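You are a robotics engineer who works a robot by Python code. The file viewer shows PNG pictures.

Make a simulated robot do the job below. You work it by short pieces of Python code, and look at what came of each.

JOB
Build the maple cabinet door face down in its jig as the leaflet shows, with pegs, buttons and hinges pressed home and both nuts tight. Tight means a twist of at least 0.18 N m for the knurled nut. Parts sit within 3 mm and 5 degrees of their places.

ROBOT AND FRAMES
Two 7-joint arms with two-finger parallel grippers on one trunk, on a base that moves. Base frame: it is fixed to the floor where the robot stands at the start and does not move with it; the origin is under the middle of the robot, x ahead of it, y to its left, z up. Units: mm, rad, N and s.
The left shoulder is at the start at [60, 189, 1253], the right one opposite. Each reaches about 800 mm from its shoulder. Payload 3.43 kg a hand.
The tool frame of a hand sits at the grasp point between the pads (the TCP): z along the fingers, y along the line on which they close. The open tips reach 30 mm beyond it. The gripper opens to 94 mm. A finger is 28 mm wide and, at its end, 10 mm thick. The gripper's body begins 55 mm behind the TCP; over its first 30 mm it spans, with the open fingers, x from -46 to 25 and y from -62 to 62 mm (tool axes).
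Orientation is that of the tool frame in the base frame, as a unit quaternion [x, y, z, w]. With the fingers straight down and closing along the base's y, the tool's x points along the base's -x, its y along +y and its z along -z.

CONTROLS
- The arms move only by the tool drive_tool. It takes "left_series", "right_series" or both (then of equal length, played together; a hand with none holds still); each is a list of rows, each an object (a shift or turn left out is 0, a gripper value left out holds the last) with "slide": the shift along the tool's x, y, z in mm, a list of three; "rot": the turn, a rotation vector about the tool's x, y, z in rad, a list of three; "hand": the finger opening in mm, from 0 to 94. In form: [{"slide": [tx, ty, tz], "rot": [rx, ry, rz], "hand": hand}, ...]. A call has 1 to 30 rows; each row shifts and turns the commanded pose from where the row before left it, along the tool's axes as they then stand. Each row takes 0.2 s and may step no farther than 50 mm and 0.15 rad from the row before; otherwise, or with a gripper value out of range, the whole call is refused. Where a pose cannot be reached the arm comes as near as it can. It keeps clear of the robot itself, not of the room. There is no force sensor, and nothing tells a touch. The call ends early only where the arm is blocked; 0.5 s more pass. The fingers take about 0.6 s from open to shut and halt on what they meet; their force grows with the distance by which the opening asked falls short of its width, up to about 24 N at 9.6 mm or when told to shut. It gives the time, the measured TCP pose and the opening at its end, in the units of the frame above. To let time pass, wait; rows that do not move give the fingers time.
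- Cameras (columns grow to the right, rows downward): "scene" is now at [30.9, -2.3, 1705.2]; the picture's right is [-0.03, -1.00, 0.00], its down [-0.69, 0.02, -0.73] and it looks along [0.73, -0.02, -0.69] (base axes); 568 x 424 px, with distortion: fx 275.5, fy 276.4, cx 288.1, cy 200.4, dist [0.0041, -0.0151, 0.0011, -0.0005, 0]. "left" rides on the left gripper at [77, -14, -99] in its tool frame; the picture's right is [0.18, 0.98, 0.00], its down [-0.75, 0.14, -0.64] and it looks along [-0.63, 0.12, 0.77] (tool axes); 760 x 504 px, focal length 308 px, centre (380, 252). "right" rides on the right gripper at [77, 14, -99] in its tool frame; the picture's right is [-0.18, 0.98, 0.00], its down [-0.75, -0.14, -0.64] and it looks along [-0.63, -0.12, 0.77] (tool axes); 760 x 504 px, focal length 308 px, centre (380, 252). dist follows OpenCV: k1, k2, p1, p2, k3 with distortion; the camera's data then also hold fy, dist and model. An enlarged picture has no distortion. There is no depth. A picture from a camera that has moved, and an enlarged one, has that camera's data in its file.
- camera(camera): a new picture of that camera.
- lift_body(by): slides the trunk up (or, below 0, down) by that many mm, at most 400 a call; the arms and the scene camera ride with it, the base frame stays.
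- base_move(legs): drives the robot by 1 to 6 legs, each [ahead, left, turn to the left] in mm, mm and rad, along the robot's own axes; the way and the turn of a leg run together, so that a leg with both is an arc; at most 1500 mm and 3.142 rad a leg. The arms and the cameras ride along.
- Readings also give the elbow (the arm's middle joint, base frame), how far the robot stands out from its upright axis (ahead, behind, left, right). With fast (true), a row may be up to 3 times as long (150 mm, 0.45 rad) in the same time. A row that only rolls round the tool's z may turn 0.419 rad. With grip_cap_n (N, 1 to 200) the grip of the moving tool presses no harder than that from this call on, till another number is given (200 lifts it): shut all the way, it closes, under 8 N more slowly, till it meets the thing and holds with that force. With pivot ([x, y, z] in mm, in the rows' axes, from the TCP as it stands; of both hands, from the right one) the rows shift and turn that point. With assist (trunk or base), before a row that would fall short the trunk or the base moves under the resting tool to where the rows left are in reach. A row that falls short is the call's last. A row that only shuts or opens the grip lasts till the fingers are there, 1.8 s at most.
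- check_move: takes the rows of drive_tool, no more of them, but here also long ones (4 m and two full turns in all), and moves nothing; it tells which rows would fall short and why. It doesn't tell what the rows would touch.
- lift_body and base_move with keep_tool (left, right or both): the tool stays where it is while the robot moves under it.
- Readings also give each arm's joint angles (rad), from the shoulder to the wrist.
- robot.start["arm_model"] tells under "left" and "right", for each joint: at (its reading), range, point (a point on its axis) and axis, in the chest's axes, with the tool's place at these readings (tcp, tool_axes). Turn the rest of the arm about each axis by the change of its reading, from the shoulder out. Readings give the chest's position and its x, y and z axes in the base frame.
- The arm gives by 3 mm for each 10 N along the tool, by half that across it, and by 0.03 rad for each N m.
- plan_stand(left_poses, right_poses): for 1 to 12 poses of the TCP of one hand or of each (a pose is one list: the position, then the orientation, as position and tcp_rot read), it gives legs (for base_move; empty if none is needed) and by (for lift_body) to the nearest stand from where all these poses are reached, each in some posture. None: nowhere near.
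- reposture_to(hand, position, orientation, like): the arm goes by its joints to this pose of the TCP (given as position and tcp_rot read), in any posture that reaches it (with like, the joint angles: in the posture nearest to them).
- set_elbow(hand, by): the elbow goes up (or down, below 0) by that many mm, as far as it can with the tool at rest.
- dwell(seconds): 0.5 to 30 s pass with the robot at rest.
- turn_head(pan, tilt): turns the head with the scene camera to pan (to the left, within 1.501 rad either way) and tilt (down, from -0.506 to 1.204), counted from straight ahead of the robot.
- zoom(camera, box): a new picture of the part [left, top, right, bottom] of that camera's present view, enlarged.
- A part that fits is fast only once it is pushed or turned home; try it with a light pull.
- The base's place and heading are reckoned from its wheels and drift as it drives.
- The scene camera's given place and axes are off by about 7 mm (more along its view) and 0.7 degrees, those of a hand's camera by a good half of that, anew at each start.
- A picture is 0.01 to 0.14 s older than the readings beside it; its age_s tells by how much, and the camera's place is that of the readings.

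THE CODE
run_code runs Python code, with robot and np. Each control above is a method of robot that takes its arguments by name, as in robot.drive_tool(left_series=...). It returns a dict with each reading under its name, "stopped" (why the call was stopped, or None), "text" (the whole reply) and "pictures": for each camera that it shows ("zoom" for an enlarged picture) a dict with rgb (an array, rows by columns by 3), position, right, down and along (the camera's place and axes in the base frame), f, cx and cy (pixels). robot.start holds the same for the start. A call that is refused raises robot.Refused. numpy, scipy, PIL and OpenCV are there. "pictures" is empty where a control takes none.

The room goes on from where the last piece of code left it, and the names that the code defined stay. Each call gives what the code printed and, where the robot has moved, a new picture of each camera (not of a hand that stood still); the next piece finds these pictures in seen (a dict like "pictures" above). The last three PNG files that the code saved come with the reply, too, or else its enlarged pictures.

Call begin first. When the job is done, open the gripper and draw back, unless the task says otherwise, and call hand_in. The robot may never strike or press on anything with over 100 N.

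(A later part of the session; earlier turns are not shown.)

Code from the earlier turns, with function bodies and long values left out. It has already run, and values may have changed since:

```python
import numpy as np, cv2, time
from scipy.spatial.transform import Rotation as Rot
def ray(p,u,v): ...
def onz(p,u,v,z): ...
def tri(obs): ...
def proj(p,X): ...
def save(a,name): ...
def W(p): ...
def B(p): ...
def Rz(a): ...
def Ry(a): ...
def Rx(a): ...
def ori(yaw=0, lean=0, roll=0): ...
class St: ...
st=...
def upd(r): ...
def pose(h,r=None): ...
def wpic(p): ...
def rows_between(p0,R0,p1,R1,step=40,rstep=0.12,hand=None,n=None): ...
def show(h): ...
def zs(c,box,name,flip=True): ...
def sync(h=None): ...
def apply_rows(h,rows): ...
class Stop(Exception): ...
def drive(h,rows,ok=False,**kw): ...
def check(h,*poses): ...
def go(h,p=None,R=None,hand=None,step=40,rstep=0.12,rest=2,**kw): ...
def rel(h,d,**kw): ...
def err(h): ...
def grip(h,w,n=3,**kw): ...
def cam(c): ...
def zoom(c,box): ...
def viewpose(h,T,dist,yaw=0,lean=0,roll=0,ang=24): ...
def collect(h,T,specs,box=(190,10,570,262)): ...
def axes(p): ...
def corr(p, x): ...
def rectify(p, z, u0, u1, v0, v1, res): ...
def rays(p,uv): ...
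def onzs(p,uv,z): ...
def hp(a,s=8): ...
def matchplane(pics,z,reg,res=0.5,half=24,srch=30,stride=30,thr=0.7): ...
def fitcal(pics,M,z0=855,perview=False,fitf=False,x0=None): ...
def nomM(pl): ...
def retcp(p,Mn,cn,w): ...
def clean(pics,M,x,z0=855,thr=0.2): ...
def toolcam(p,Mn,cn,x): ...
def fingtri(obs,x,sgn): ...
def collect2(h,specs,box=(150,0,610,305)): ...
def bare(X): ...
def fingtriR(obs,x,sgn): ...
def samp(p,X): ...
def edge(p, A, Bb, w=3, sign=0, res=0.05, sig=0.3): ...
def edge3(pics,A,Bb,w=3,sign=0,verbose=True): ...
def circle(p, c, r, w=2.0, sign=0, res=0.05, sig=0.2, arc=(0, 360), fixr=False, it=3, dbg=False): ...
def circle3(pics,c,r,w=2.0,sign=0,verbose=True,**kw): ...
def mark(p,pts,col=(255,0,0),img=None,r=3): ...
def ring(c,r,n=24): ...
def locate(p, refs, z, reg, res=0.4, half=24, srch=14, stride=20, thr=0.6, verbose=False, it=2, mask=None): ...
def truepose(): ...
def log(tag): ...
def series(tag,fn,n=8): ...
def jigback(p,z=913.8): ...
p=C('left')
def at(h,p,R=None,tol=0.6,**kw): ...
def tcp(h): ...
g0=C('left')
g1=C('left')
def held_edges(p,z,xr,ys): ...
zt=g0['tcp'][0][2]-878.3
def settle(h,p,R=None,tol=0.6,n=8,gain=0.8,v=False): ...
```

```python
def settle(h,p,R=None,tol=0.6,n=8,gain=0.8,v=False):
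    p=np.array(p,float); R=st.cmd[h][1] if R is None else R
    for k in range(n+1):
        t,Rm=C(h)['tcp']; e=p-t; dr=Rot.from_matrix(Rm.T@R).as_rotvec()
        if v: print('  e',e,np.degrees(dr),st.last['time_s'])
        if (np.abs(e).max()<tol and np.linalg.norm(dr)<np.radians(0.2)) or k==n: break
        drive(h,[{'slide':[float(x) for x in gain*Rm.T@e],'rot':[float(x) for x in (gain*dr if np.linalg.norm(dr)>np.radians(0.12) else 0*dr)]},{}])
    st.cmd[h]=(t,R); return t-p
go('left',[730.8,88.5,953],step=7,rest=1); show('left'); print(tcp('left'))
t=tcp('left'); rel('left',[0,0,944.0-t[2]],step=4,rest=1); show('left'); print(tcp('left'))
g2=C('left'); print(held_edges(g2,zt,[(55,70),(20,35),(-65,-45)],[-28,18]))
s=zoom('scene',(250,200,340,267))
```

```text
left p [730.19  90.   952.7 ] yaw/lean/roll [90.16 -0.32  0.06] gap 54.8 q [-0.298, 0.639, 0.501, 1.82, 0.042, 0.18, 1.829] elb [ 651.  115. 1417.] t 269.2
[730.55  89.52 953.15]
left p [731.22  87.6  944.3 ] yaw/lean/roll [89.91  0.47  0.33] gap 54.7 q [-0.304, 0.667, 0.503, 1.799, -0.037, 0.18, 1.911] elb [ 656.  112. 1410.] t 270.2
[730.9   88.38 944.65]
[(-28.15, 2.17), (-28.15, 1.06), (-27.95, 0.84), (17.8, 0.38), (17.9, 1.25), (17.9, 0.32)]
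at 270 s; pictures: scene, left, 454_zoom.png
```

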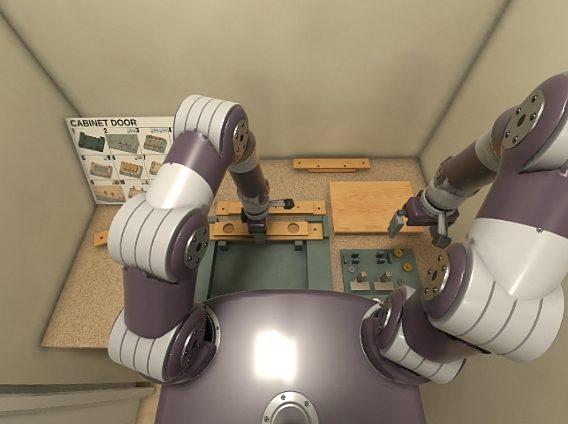

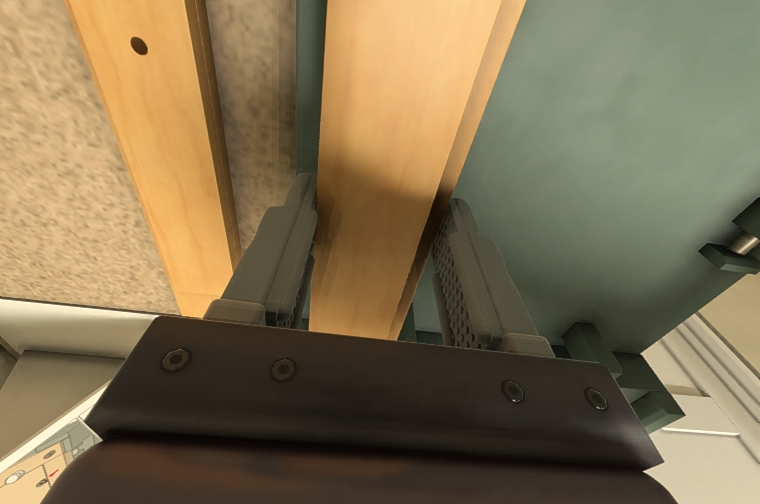

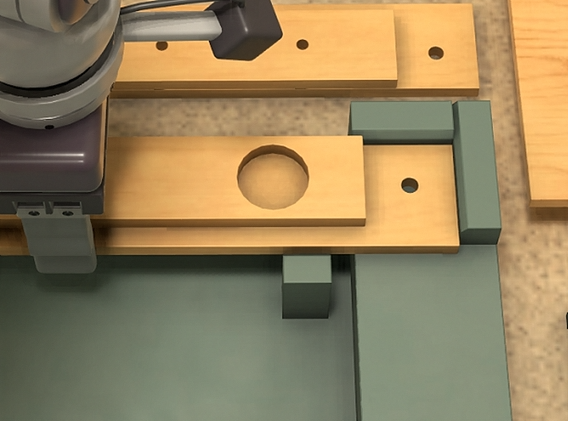

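```python
grip('left',72,n=2); rel('left',[0,0,30],step=10,rest=0); rel('left',[0,0,50],rest=3)
p=C('left')
print('cupL',circle(p,[736,189.5,931.6],17.5,2,sign=1),'pegL',circle(p,[736,258,922.6],3.6,2,sign=1))
print(at('left',[848.0,65.3,940],ori(90.04,0)))
print(at('left',[848.0,65.3,897],ori(90.04,0)))
p=C('left'); print('hole',circle(p,[843.4,48,878.3],3.2,2,sign=1), p['tcp'][0])
```

```text
cupL (array([735.98, 190.52, 931.6 ]), np.float64(17.376868709593218), 0.14988800862518836) pegL (array([736.12, 257.97, 922.6 ]), np.float64(2.9353522425328102), 0.24971007272527768)
[-1.45 -0.96  0.68]
[-0.17 -0.45 -0.23]
hole (array([843.11,  49.03, 878.3 ]), np.float64(3.329536714674284), 0.07809581583318415) [847.83  64.85 896.77]
at 285 s; pictures: scene, left
```

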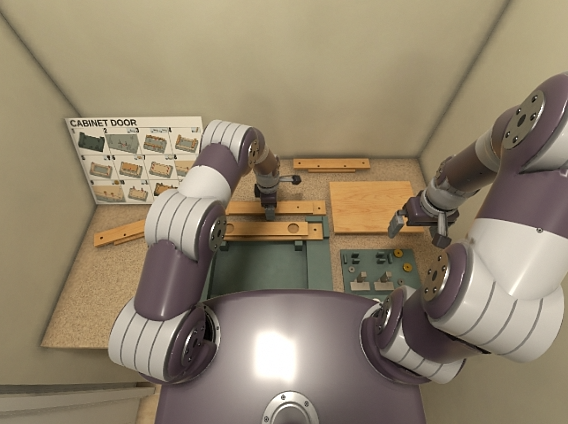

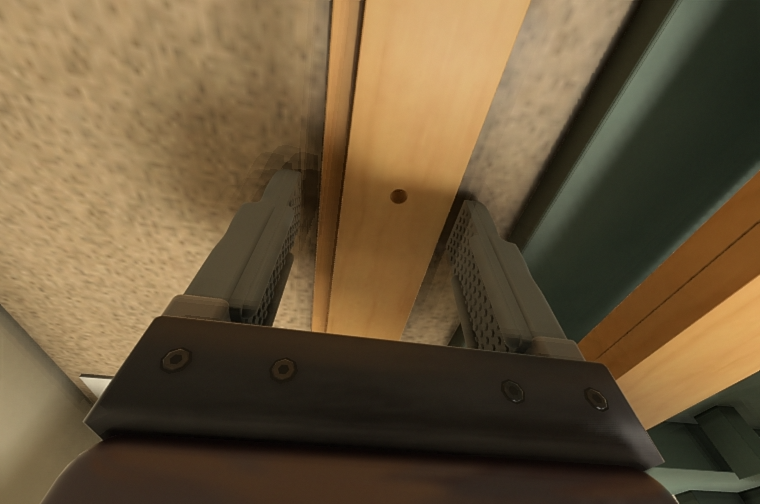

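```python
go('left',[848.0,65.3,891.3],rest=0); print(tcp('left'))
grip('left',0,n=0); show('left'); g0=C('left'); zt=g0['tcp'][0][2]-878.3
rel('left',[0,0,20],step=7,rest=0); rel('left',[0,0,130],step=30,rest=0); mv('left',[720,89,1040],step=25); show('left')
g1=C('left')
for g in (g0,g1): print(held_edges(g,zt,[(55,70),(20,35),(-65,-45)],[28,-18]), circle(intool(g),[16.5,5,zt],3.2,2,sign=1))
r=upd(robot.base_move(legs=[[-200,0,0]])); print(r['stopped'],r['robot x, y, heading'],W(r['chest position'])); sync()
show('left')
```

```text
[848.54  64.86 891.36]
left p [848.17  64.28 891.5 ] yaw/lean/roll [90.16  0.25  0.04] gap 54.8 q [-0.274, 1.082, 0.321, 1.269, -0.005, 0.468, 1.852] elb [ 699.  106. 1323.] t 286.3
left p [ 716.15   91.23 1038.8 ] yaw/lean/roll [90.16  0.19  0.13] gap 54.8 q [-0.309, 0.361, 0.473, 1.953, -0.007, 0.358, 1.887] elb [ 593.  128. 1486.] t 290.8
[(27.65, 0.35), (27.8, 0.8), (27.3, 0.29), (-18.05, 2.48), (-18.1, 2.7), (-17.85, 0.75)] (array([16.49,  4.98, 13.19]), np.float64(3.3765666222070476), 0.07142093025431762)
[(27.8, 0.97), (27.9, 1.46), (27.5, 0.64), (-17.95, 1.9), (-18.1, 2.92), (-17.85, 0.62)] (array([16.45,  5.02, 13.19]), np.float64(3.228940969393298), 0.06013341730052568)
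None [149.6, 55.7, 0.354] [ 156.23    0.06 1256.7 ]
left p [ 524.66   91.78 1039.2 ] yaw/lean/roll [90.16  0.19  0.13] gap 54.8 q [-0.309, 0.361, 0.471, 1.951, -0.005, 0.358, 1.887] elb [ 401.  128. 1485.] t 293.0
at 293 s; pictures: scene, right, left
```

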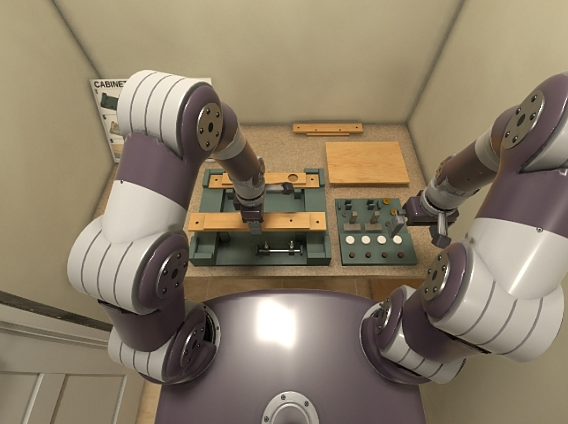

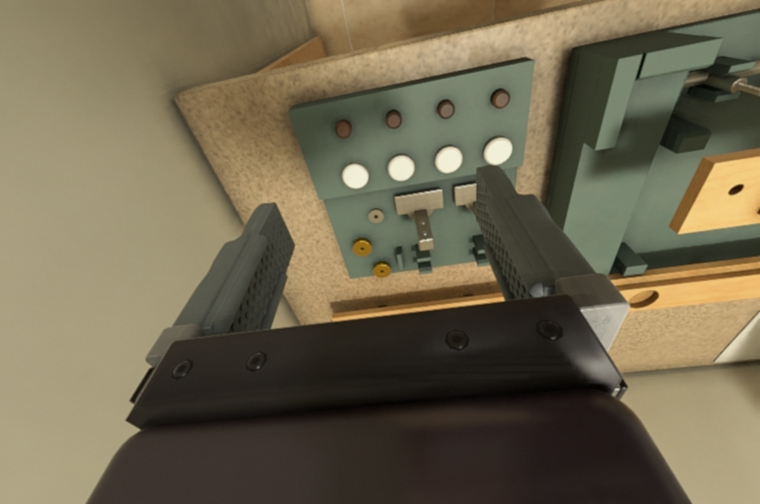

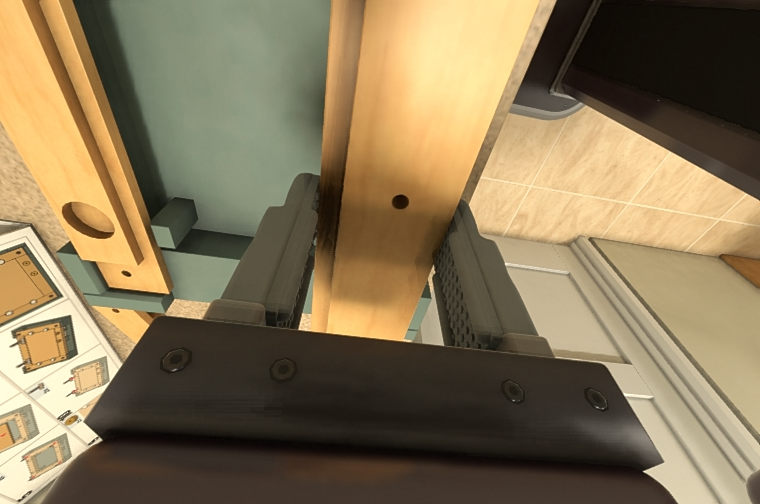

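```python
mv('left',[570,60,1015],ori(90.14,0),step=20,rest=4); A1=C('left'); Z1=Zat('left',[491,33,930],130)
print('cupL',circle(A1,[736,190,931.6],17.5,3,sign=1))
save(mark(Z1,[[492,71,945.6],[492.2,-6.2,945.5],[490.5,71.2,913.5],[490.6,-6,913.5]]),'a.png')
```

```text
cupL (array([737.24, 191.96, 931.6 ]), np.float64(17.319565154972132), 0.12770728197288328)
at 295 s; pictures: scene, left, a.png
```

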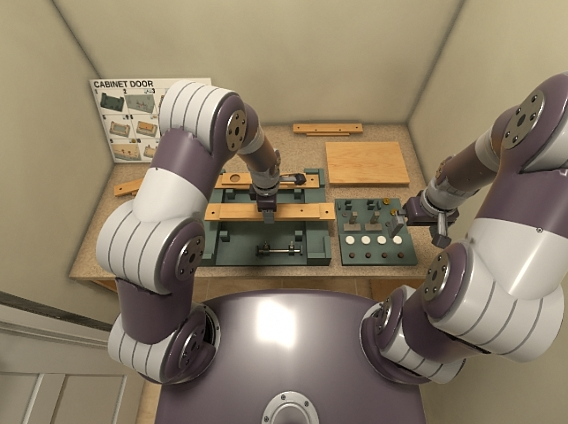

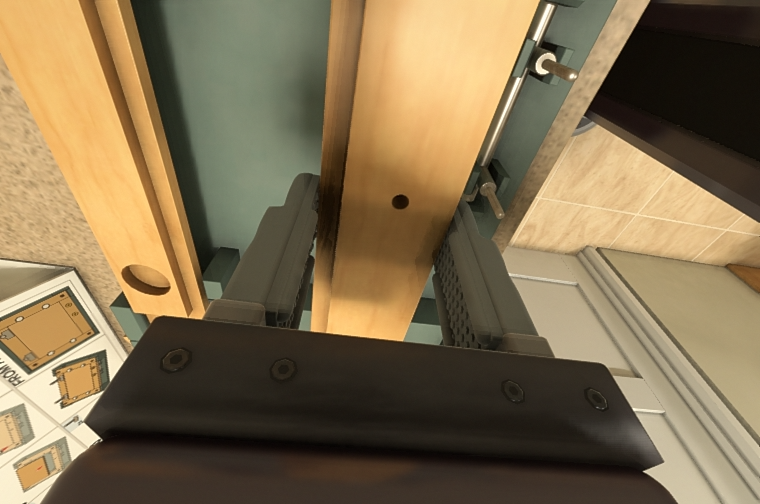

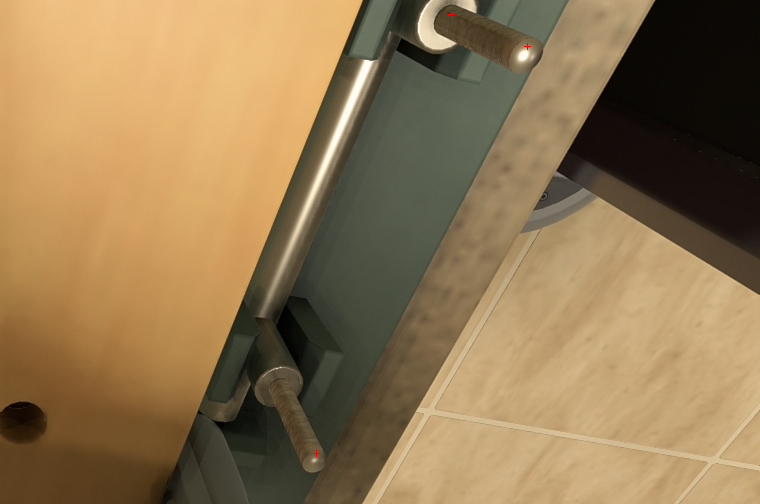

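```python
tl=onz(Z1,314,461,945.6); tr=onz(Z1,526,54,945.6); print(tl,tr,onz(Z1,279,387,913.5),onz(Z1,446,20,913.5))
tgt=np.array([(tl[0]+tr[0])/2+5.0-0.3,(tl[1]+tr[1]+77.3)/2+16.45,0]); print(tgt)
print(check('left',([tgt[0],tgt[1],985],ori(90.14,0)),([tgt[0],tgt[1],944],ori(90.14,0))))
mv('left',[tgt[0],tgt[1],1005],step=20,rest=0)
print(at('left',[tgt[0],tgt[1],984],ori(90.14,0),step=10)); show('left')
s=zoom('scene',(235,215,335,290))
```

```text
[491.51  72.9  945.6 ] [491.81  -5.11 945.6 ] [490.3   72.67 913.5 ] [491.06  -4.88 913.5 ]
[496.36  88.99   0.  ]
every row is in reach
[-0.41  0.07  0.16]
left p [495.49  88.66 984.7 ] yaw/lean/roll [90.07  0.07 -0.09] gap 54.8 q [-0.346, 0.445, 0.586, 1.963, -0.003, 0.145, 1.92] elb [ 424.  116. 1452.] t 300.4
at 300 s; pictures: scene, left, 529_zoom.png
```

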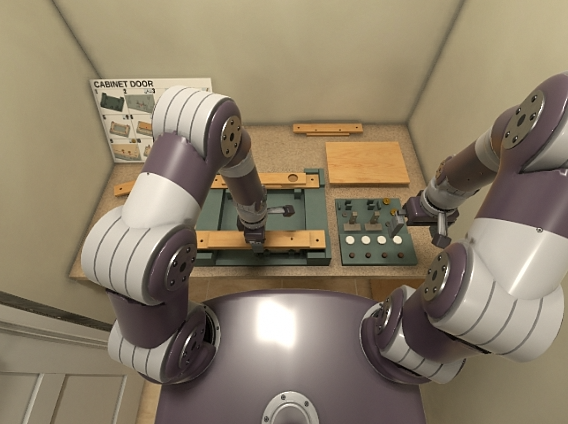

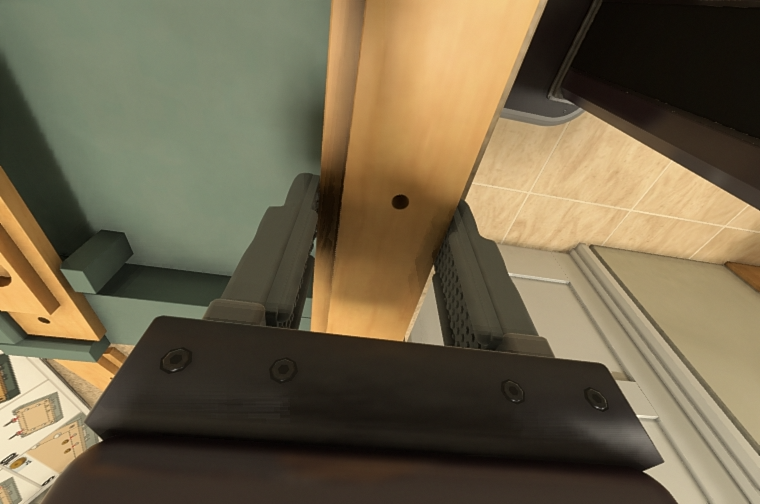

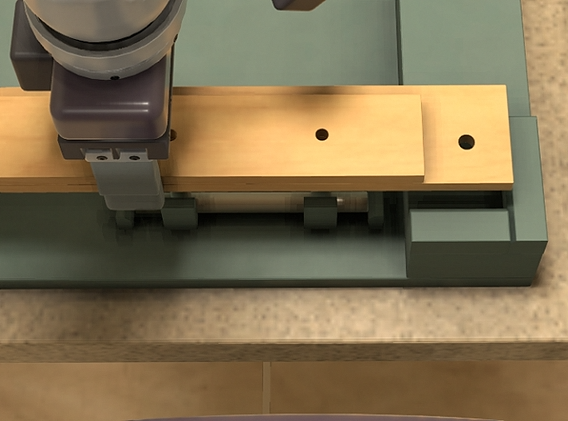

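```python
rel('left',[0,0,25],step=15,rest=1)
r=upd(robot.lift_body(by=-70,keep_tool='both')); print(r['stopped'],r['chest position']); sync(); show('left'); show('right')
print(at('left',[tgt[0],tgt[1],983],ori(90.14,0),step=10,tol=0.5)); show('left')
```

```text
None [147.3, 54.0, 1188.9]
left p [ 496.42   89.17 1009.8 ] yaw/lean/roll [90.07 -0.09 -0.07] gap 54.8 q [-0.346, 0.19, 0.483, 2.049, 0.0, 0.421, 1.916] elb [ 361.  137. 1448.] t 303.2
right p [ 464.3  -303.38 1097.3 ] yaw/lean/roll [0.19 0.02 0.11] gap 94.0 q [0.44, -0.077, 0.401, 2.115, 0.002, 0.705, -0.443] elb [ 279. -216. 1486.] t 303.2
[0.11 0.45 0.17]
left p [496.08  89.4  983.4 ] yaw/lean/roll [90.07 -0.09 -0.07] gap 54.8 q [-0.342, 0.25, 0.525, 2.026, -0.002, 0.34, 1.915] elb [ 380.  132. 1431.] t 308.3
at 308 s; pictures: scene
```

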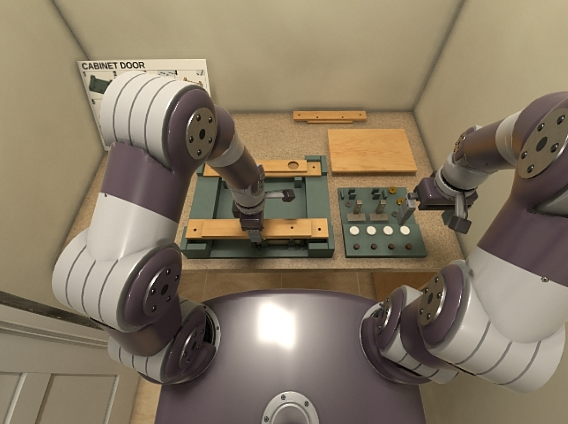

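```python
def stchk():
    g=C('left'); print(g['tcp'][0],held_edges(g,zt,[(55,70),(-65,-45)],[28,-18]), circle(intool(g),[16.5,5,zt],3.2,2,sign=1)); return g
rel('left',[0,0,-11],step=5.5,rest=1); stchk()
rel('left',[-0.7,0,-8],step=4,rest=1); stchk(); show('left')
s=zoom('scene',(235,205,335,280))
```

```text
[498.65  89.39 973.1 ] [(27.75, 0.48), (27.5, 0.29), (-17.65, 0.61), (-17.55, 0.35)] (array([16.5 ,  5.05, 13.19]), np.float64(3.212511366870265), 0.06136898596184248)
[497.3   91.04 964.87] [(27.75, 0.49), (27.55, 0.28), (-17.7, 0.61), (-17.55, 0.35)] (array([16.51,  5.04, 13.19]), np.float64(3.2265863440232314), 0.036658955683432026)
left p [497.6   91.51 964.9 ] yaw/lean/roll [90.07 -0.09 -0.07] gap 54.8 q [-0.34, 0.293, 0.553, 2.005, -0.002, 0.288, 1.911] elb [ 393.  128. 1421.] t 309.9
at 310 s; pictures: scene, left, 554_zoom.png
```

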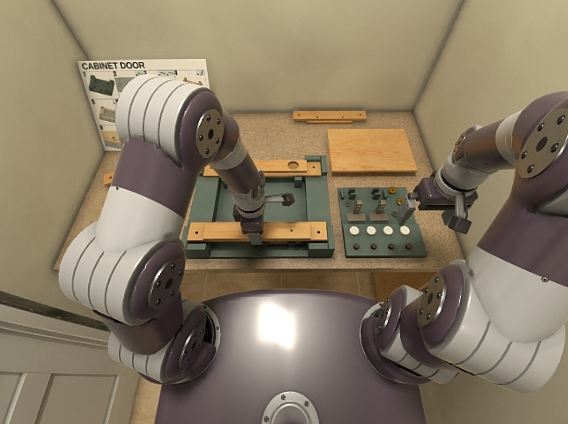

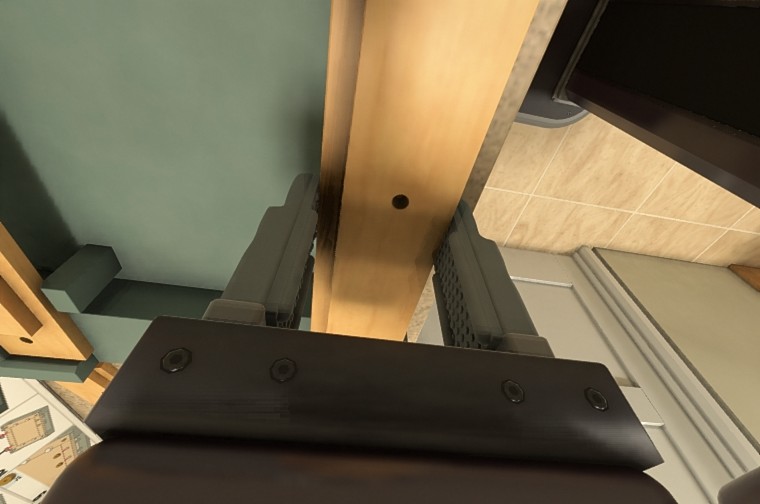

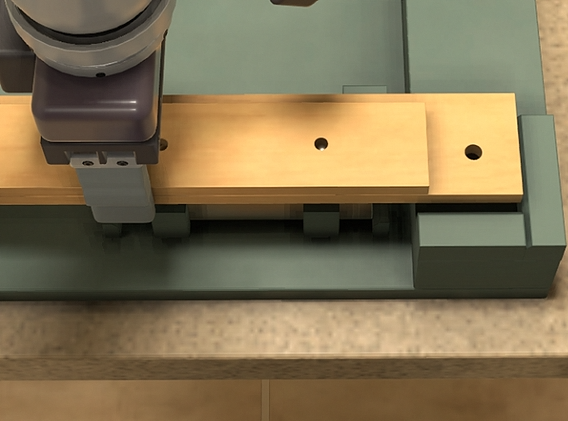

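```python
t=tcp('left'); rel('left',[495.6-t[0],89.3-t[1],-4],rest=1); stchk()
t=tcp('left'); rel('left',[0.5*(495.6-t[0]),0.5*(89.3-t[1]),951-t[2]],step=4,rest=1); stchk()
t=tcp('left'); rel('left',[0,0,944.2-t[2]],step=4,rest=1); stchk(); show('left')
s=zoom('scene',(235,205,335,280))
```

```text
[494.71  89.42 960.5 ] [(27.75, 0.45), (27.6, 0.32), (-17.65, 0.59), (-17.55, 0.38)] (array([16.55,  4.95, 13.19]), np.float64(3.281020180738109), 0.0647896645068935)
[494.61  89.7  952.72] [(28.65, 0.44), (26.95, 0.23), (-17.75, 0.55), (-17.6, 0.39)] (array([15.55,  4.91, 13.19]), np.float64(3.6684309235779193), 0.07057445762781578)
[493.8   89.86 945.55] [(28.0, 0.53), (27.35, 0.27), (-17.6, 0.57), (-17.7, 0.41)] (array([15.97,  4.98, 13.19]), np.float64(3.5678753227336673), 0.07090698559097497)
left p [493.69  89.86 945.6 ] yaw/lean/roll [90.16  0.48 -0.09] gap 54.9 q [-0.351, 0.344, 0.585, 1.983, -0.033, 0.234, 1.957] elb [ 402.  121. 1405.] t 312.5
at 313 s; pictures: scene, left, 565_zoom.png
```

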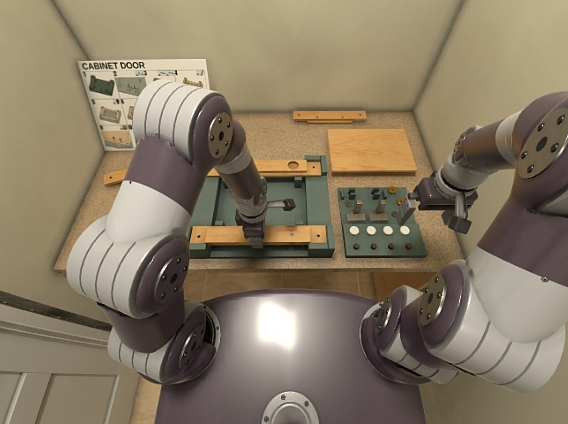

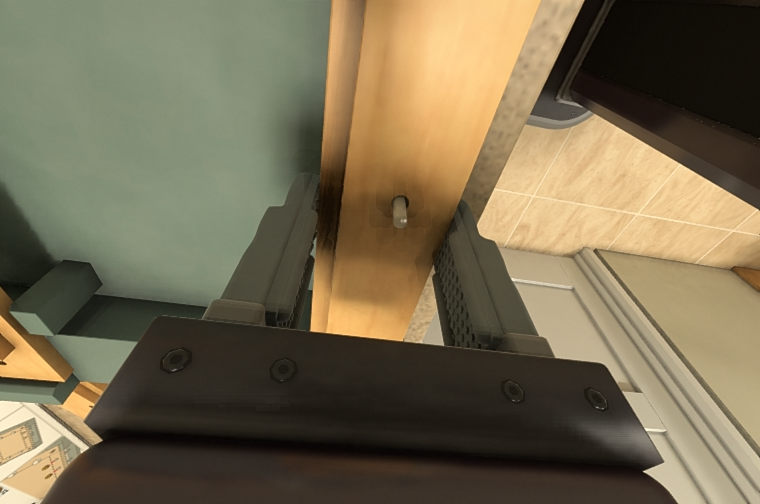

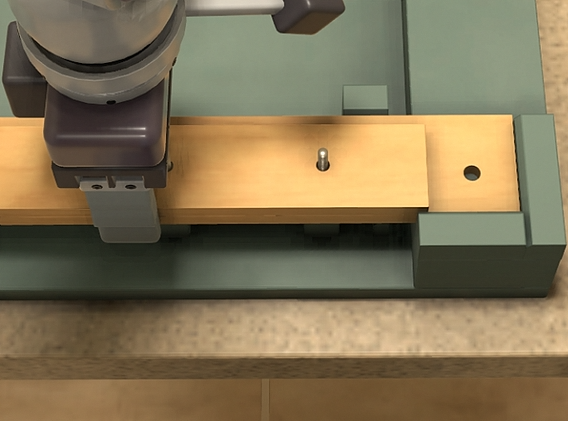

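```python
grip('left',74,n=2); rel('left',[0,0,30],step=10,rest=0); rel('left',[0,0,40],hand=94,rest=0)
V=[]
for p,y in [([520,240,1020],0),([500,240,1020],90),([500,200,1020],-90),([520,-30,1020],0),([500,-30,1020],-90)]:
    mv('left',p,ori(y,0),rest=4); V.append(C('left'))
for n,c,r in [('pegL',[490,258,922.6],3.7),('pegR',[490,-80,922.6],3.7)]:
    print(n,end=' '); circle3(V,c,r,2.5,sign=1)
save(np.hstack([flip(V[0]),flip(V[3])]),'a.png')
```

```text
pegL centre [488.22 256.42 923.82] dia 8.02 n 3 res 0.32
pegR centre [490.6  -79.65 920.99] dia 7.77 n 2 res 0.37
at 337 s; pictures: scene, left, a.png
```

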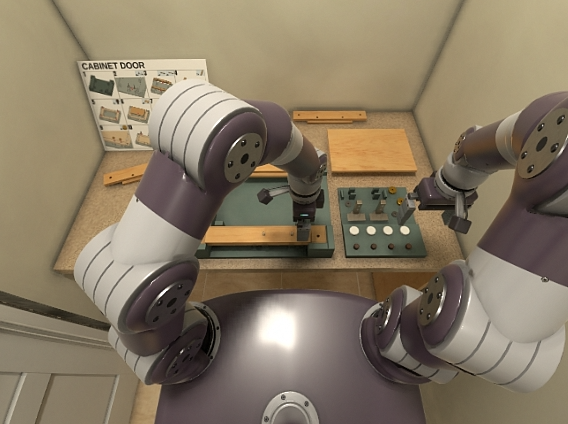

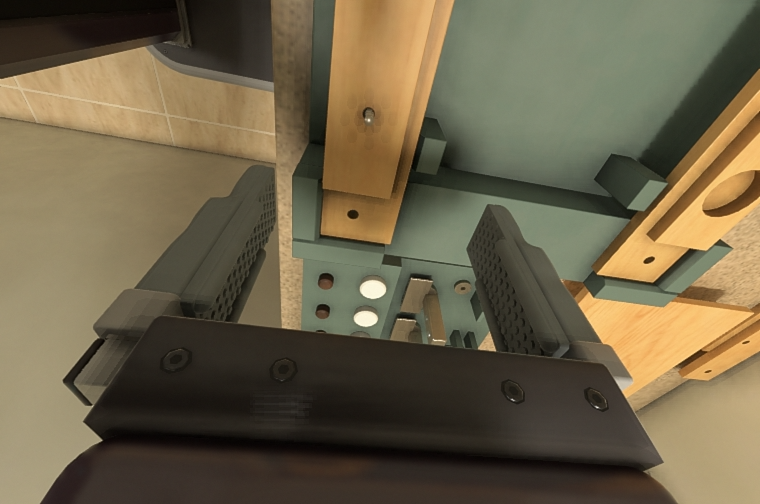

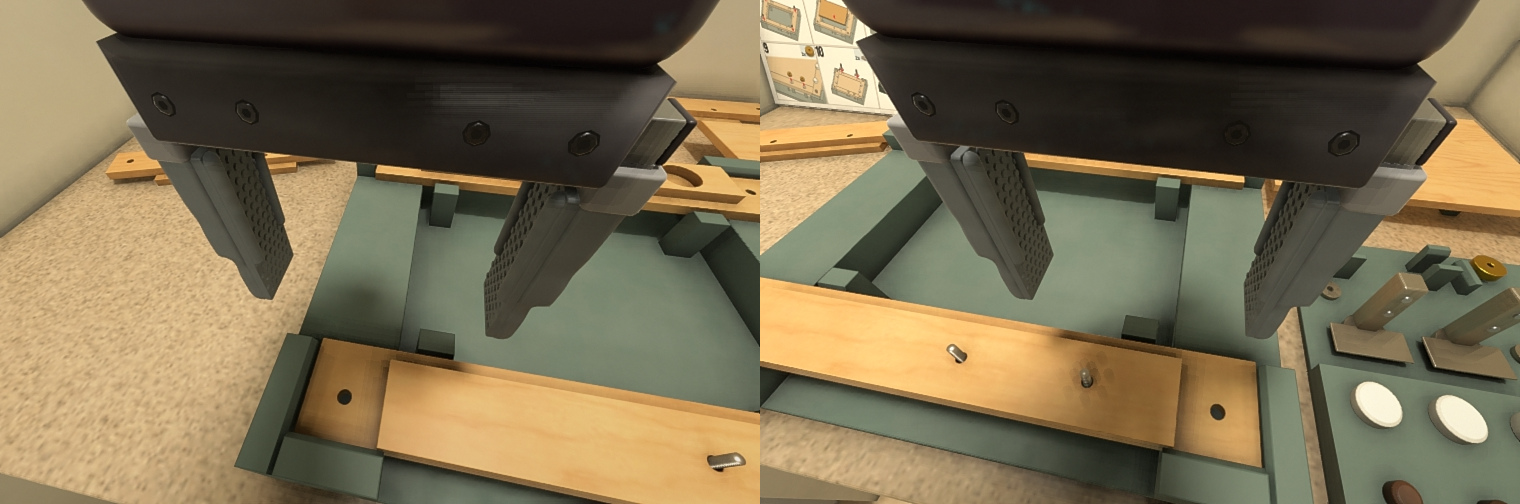

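```python
mv('left',[600,20,1020],ori(-90,0),rest=0)
mv('left',[600,-20,1010],ori(-150,0),rest=4); B1=Zat('left',[520,-55,918],90)
mv('left',[600,240,1030],ori(-60,0),rest=0);mv('left',[600,240,1030],ori(60,0),rest=0); mv('left',[600,200,1010],ori(150,0),rest=4); B2=Zat('left',[520,232,918],90)
save(B1['rgb'],'a.png');save(B2['rgb'],'b.png')
```

```text
at 353 s; pictures: scene, left, a.png, b.png
```

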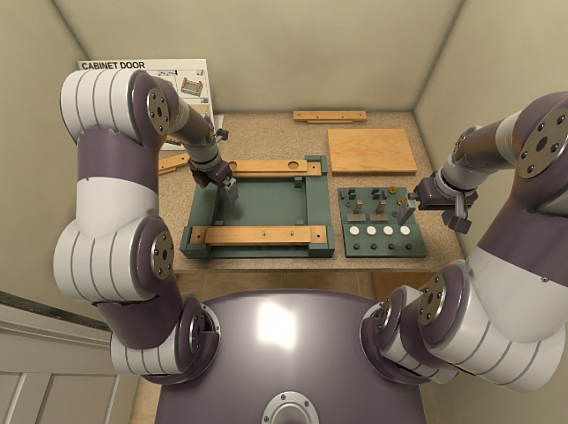

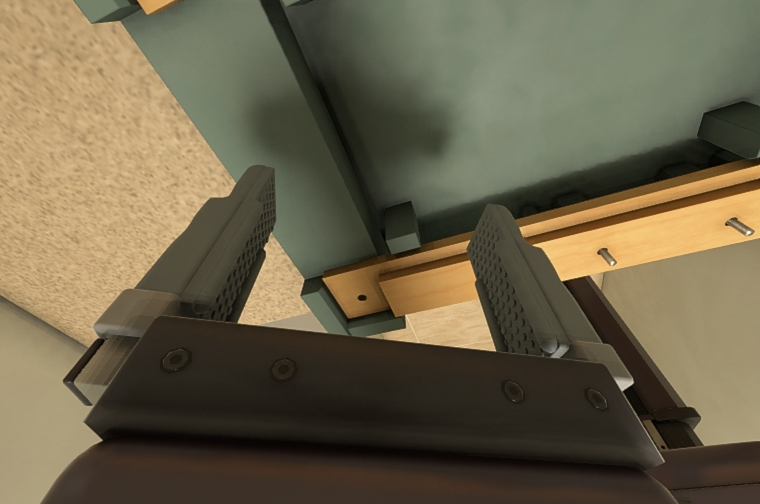

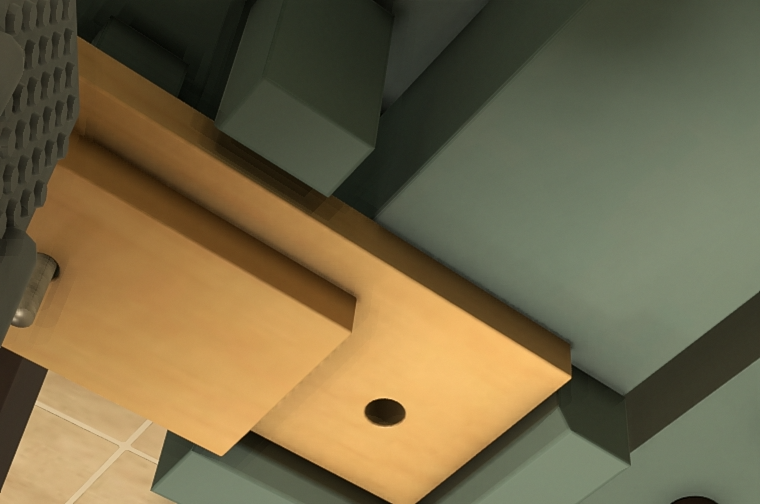

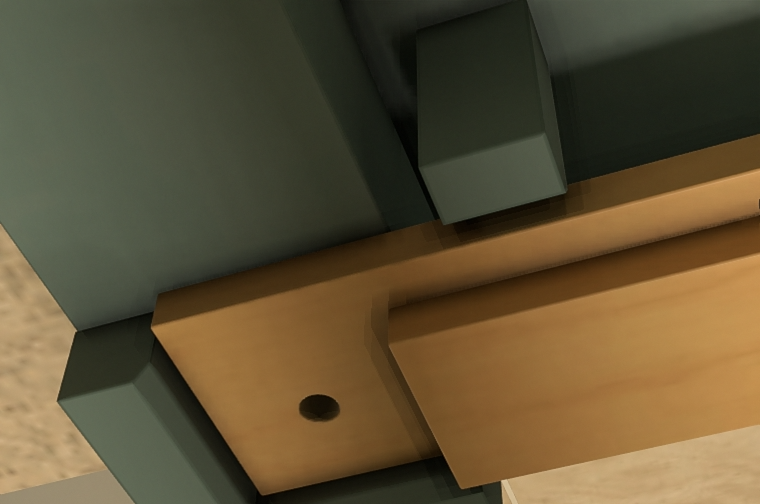

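```python
print('R',onz(B1,571,345,913.6)-onz(B1,625,395,913.6), onz(B1,571,345,913.6),circle(B1,[490,-80,922.6],3.8,2.5,sign=1))
print('L',onz(B2,158,294,913.6)-onz(B2,77,332,913.6), onz(B2,158,294,913.6),circle(B2,[490,258,922.6],3.8,2.5,sign=1))
mv('left',[600,240,1040],ori(60,0),rest=0); mv('left',[520,330,1080],ori(0,0),rest=0)
r=upd(robot.lift_body(by=50)); 
r=upd(robot.base_move(legs=[[130,0,0]])); print(r['stopped'],r['robot x, y, heading'],W(r['chest position'])); sync()
mv('left',[740,420,1060],ori(0,0),rest=4); R1=C('left')
save(top(R1,878.3,680,900,270,620,0.4,20),'a.png')
```

```text
R [ 3.5  18.76  0.  ] [ 522.32 -101.94  913.6 ] (array([489.23, -79.63, 922.6 ]), np.float64(4.084518973050667), 0.050455141005442794)
L [  4.34 -20.51   0.  ] [520.2  279.24 913.6 ] (array([487.27, 256.96, 922.6 ]), np.float64(4.163273603997672), 0.04821774896165154)
None [271.2, 100.1, 0.363] [ 291.46    2.41 1239.1 ]
at 363 s; pictures: scene, right, left, a.png
```

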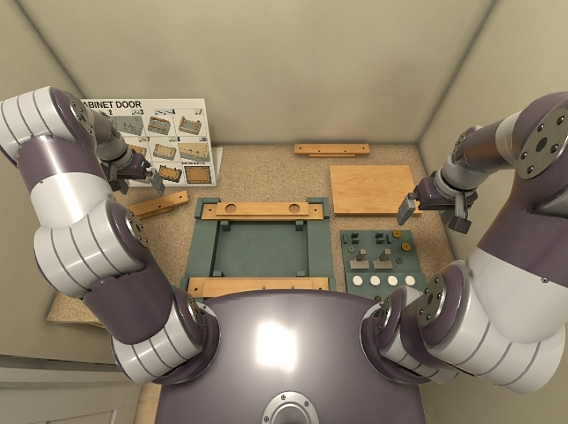

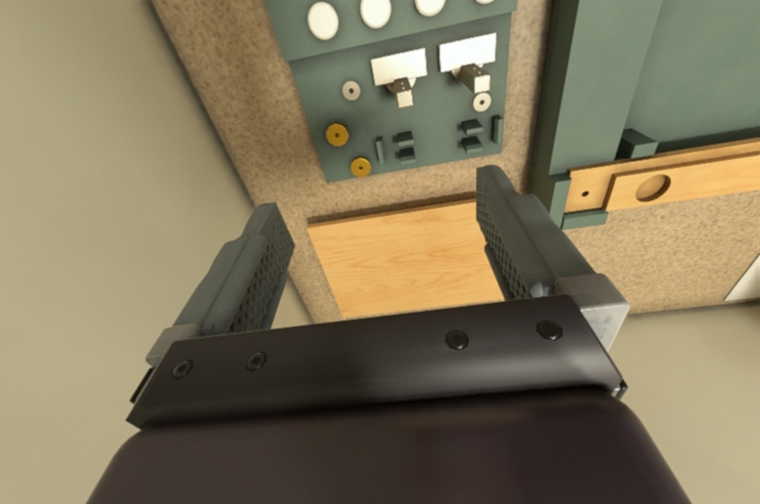

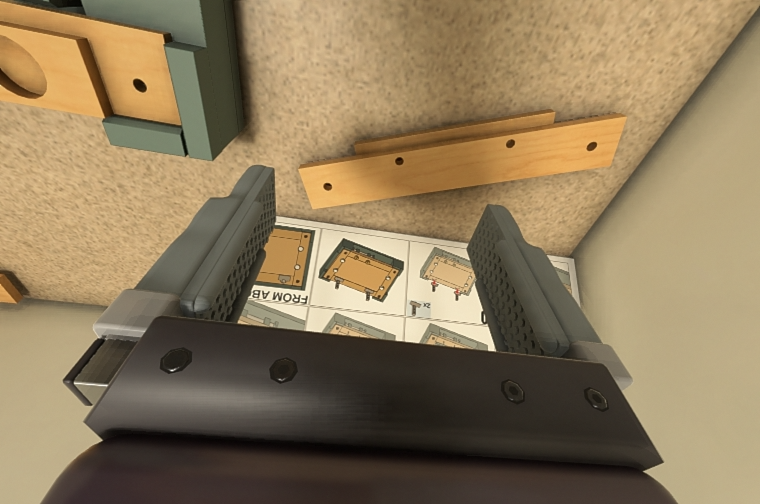

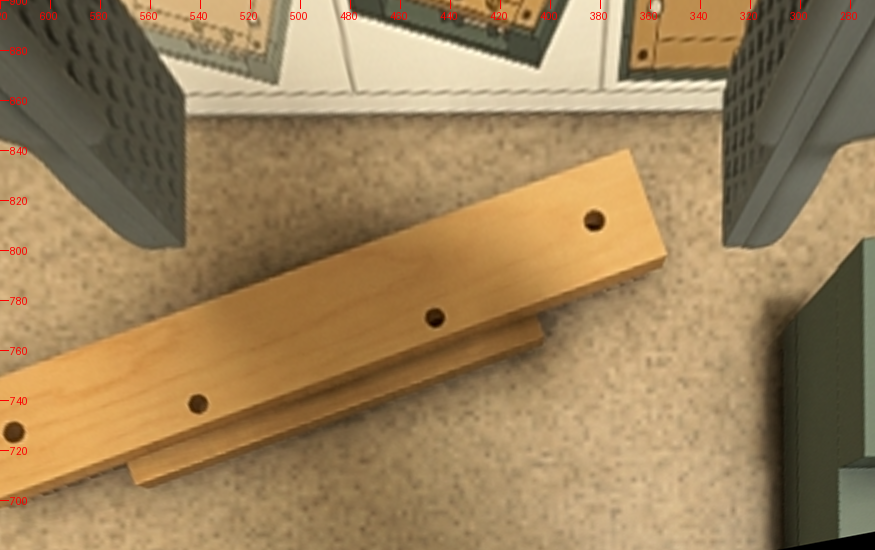

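```python
mv('left',[750,480,1020],ori(-35,0),rest=4); R2=C('left')
mv('left',[765,496,1000],ori(-70,0),rest=4); R3=C('left')
RR=[R1,R2,R3]; hs={}
for n,c in [('pegA',[812,382]),('btn1',[773,446]),('btn2',[738.5,540.5]),('pegB',[727,614.5])]:
    o=[circle(p,c+[878.3],3.9,2.5,sign=1) for p in RR]; o=[e for e in o if e is not None and e[2]<0.2]
    print(n,[(e[0][:2],round(2*e[1],2)) for e in o]); hs[n]=np.mean([e[0] for e in o],0)
print(check('left',([700,258,1030],ori(0,0)),([560,258,1030],ori(0,0))))
```

```text
pegA [(array([811.69, 382.58]), np.float64(7.5))]
btn1 [(array([773.24, 446.22]), np.float64(6.63)), (array([772.18, 446.08]), np.float64(6.97)), (array([772.01, 446.36]), np.float64(6.65))]
btn2 [(array([738.61, 540.82]), np.float64(7.22)), (array([737.91, 540.98]), np.float64(7.59)), (array([737.74, 541.12]), np.float64(7.61))]
pegB [(array([727.24, 614.67]), np.float64(8.0))]
every row is in reach
at 368 s; pictures: scene, left
```

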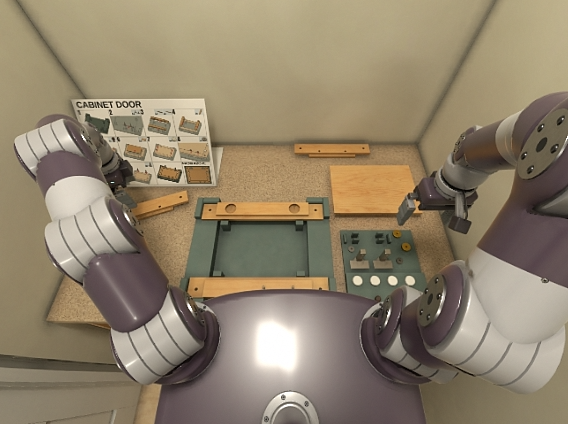

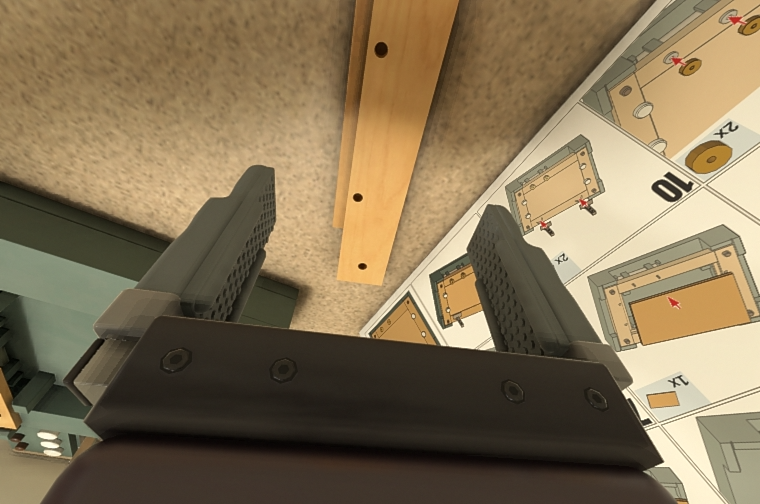

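```python
def seeholes(h,views,targets,r=4.0,w=2.5):
    out={k:[] for k in targets}
    for p,y in views:
        mv(h,p,ori(y,0),rest=4); a=C(h)
        for k,c in targets.items():
            u,v=proj(a,c)[0]
            if not(20<u<740 and 8<v<315): continue
            z=Zat(h,c,64); e=circle(z,c,r,w,sign=1)
            if e is not None and e[2]<0.12 and abs(e[1]-r)<0.6: out[k].append(e[0]); print(k,p,y,e[0][:2],'dia %.2f res %.2f'%(2*e[1],e[2]))
    return {k:np.mean(v,0) for k,v in out.items() if v}
H=seeholes('left',[([740,258,1030],0),([680,258,1020],0),([620,258,1020],0),([555,258,1020],0),([550,250,1040],10)],{'BL':[736,258,922.6],'FL':[488.5,257.5,922.6]})
print(H, np.linalg.norm(H['BL']-H['FL']),np.linalg.norm(hs['pegA']-hs['pegB']))
save(np.zeros((8,8,3),np.uint8),'a.png')
```

```text
BL [740, 258, 1030] 0 [735.49 258.76] dia 8.39 res 0.05
BL [680, 258, 1020] 0 [735.99 258.71] dia 8.36 res 0.04
BL [620, 258, 1020] 0 [736.37 260.68] dia 8.35 res 0.01
FL [555, 258, 1020] 0 [488.97 256.55] dia 8.40 res 0.05
BL [550, 250, 1040] 10 [737.7  258.62] dia 8.29 res 0.04
FL [550, 250, 1040] 10 [488.64 256.3 ] dia 8.32 res 0.05
{'BL': array([736.39, 259.19, 922.6 ]), 'FL': array([488.8 , 256.42, 922.6 ])} 247.60001329229732 246.9740335811924
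at 377 s; pictures: scene, left, a.png
```

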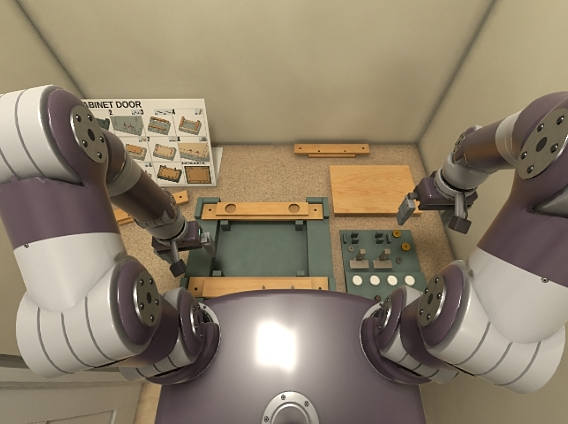

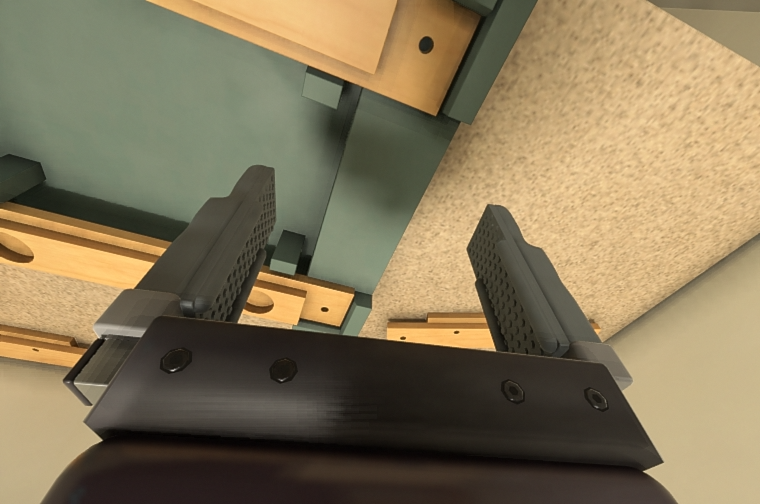

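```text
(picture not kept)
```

```python
mv('left',[765,496.8,1010],ori(-70,0),hand=72,rest=0)
print(at('left',[764.3,496.9,925],ori(-70.0,0)))
p=C('left'); print(circle(p,[738,541,878.3],3.8,2.5,sign=1),circle(p,[772,446.2,878.3],3.6,2.5,sign=1))
print(at('left',[764.3,496.9,897],ori(-70.0,0)))
go('left',[764.3,496.9,891.3],rest=0); print(tcp('left'))
grip('left',0,n=0); show('left'); g0=C('left'); zt=g0['tcp'][0][2]-878.3
rel('left',[0,0,20],step=7,rest=0); rel('left',[0,0,90],step=30,rest=2)
g1=C('left')
for g in (g0,g1): print(held_edges(g,zt,[(55,70),(20,35),(-65,-45)],[28,-18]), circle(intool(g),[50,-10,zt],3.8,2.5,sign=1),circle(intool(g),[-50,-10,zt],3.8,2.5,sign=1))
```

```text
[ 0.84 -1.2  -1.13]
(array([738.39, 540.48, 878.3 ]), np.float64(3.6507240670591417), 0.5140215209286074) (array([774.35, 446.31, 878.3 ]), np.float64(3.5829439860511347), 0.3015462963041493)
STOPPED stopped in row 2 (left hand): the arm was blocked; the commanded pose is now the measured one
left p [769.56 502.26 909.4 ] yaw/lean/roll [-69.59  -0.01  -1.9 ] gap 71.6 q [0.621, 1.215, 0.236, 0.89, -0.012, 0.831, -1.834] elb [ 596.  374. 1282.] t 388.8
Traceback (most recent call last):
  File "code61", line 5, in <module>
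    print(at('left',[764.3,496.9,897],ori(-70.0,0)))
          ~~^^^^^^^^^^^^^^^^^^^^^^^^^^^^^^^^^^^^^^^
  File "code46", line 11, in at
    mv(h,p,R,rest=2,**kw); return settle(h,p,R,tol)
                                  ~~~~~~^^^^^^^^^^^
  File "code48", line 8, in settle
    drive(h,[{'slide':[float(x) for x in gain*Rm.T@e],'rot':[float(x) for x in (gain*dr if np.linalg.norm(dr)>np.radians(0.12) else 0*dr)]},{}])
    ~~~~~^^^^^^^^^^^^^^^^^^^^^^^^^^^^^^^^^^^^^^^^^^^^^^^^^^^^^^^^^^^^^^^^^^^^^^^^^^^^^^^^^^^^^^^^^^^^^^^^^^^^^^^^^^^^^^^^^^^^^^^^^^^^^^^^^^^^^^^
Stop: stopped in row 2 (left hand): the arm was blocked; the commanded pose is now the measured one
at 389 s; pictures: scene, left
```

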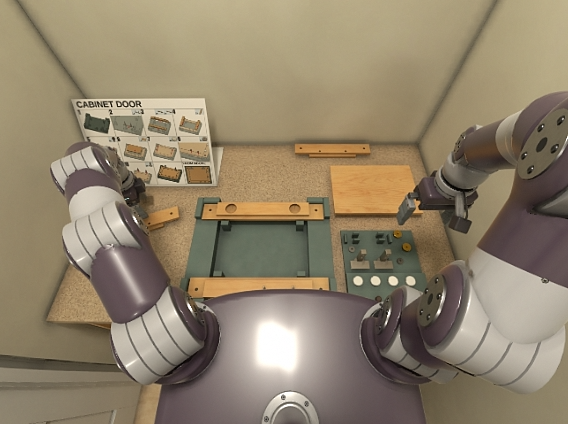

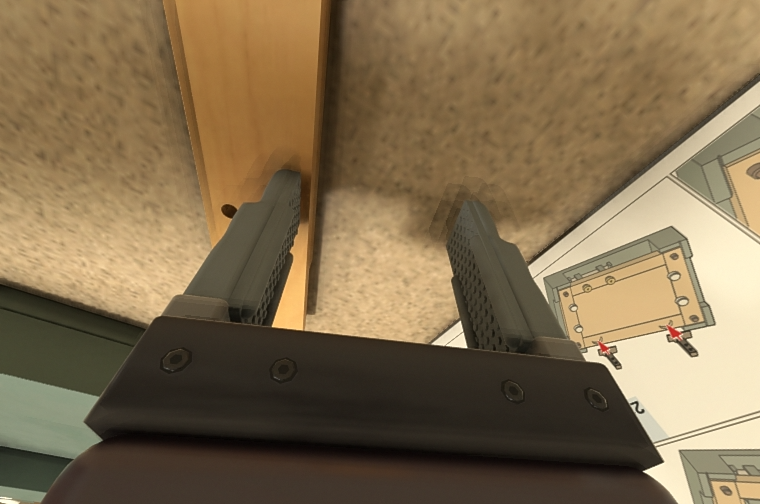

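```python
save(p['rgb'],'a.png'); print(p['tcp'][0])
mv('left',pose('left')[0]+[0,0,25],step=8,rest=0); mv('left',[750,490,1010],ori(-70,0),rest=4); R4=C('left')
save(top(R4,878.3,640,880,330,640,0.4,20),'b.png')
```

```text
[765.14 495.7  923.87]
at 392 s; pictures: scene, left, a.png, b.png
```

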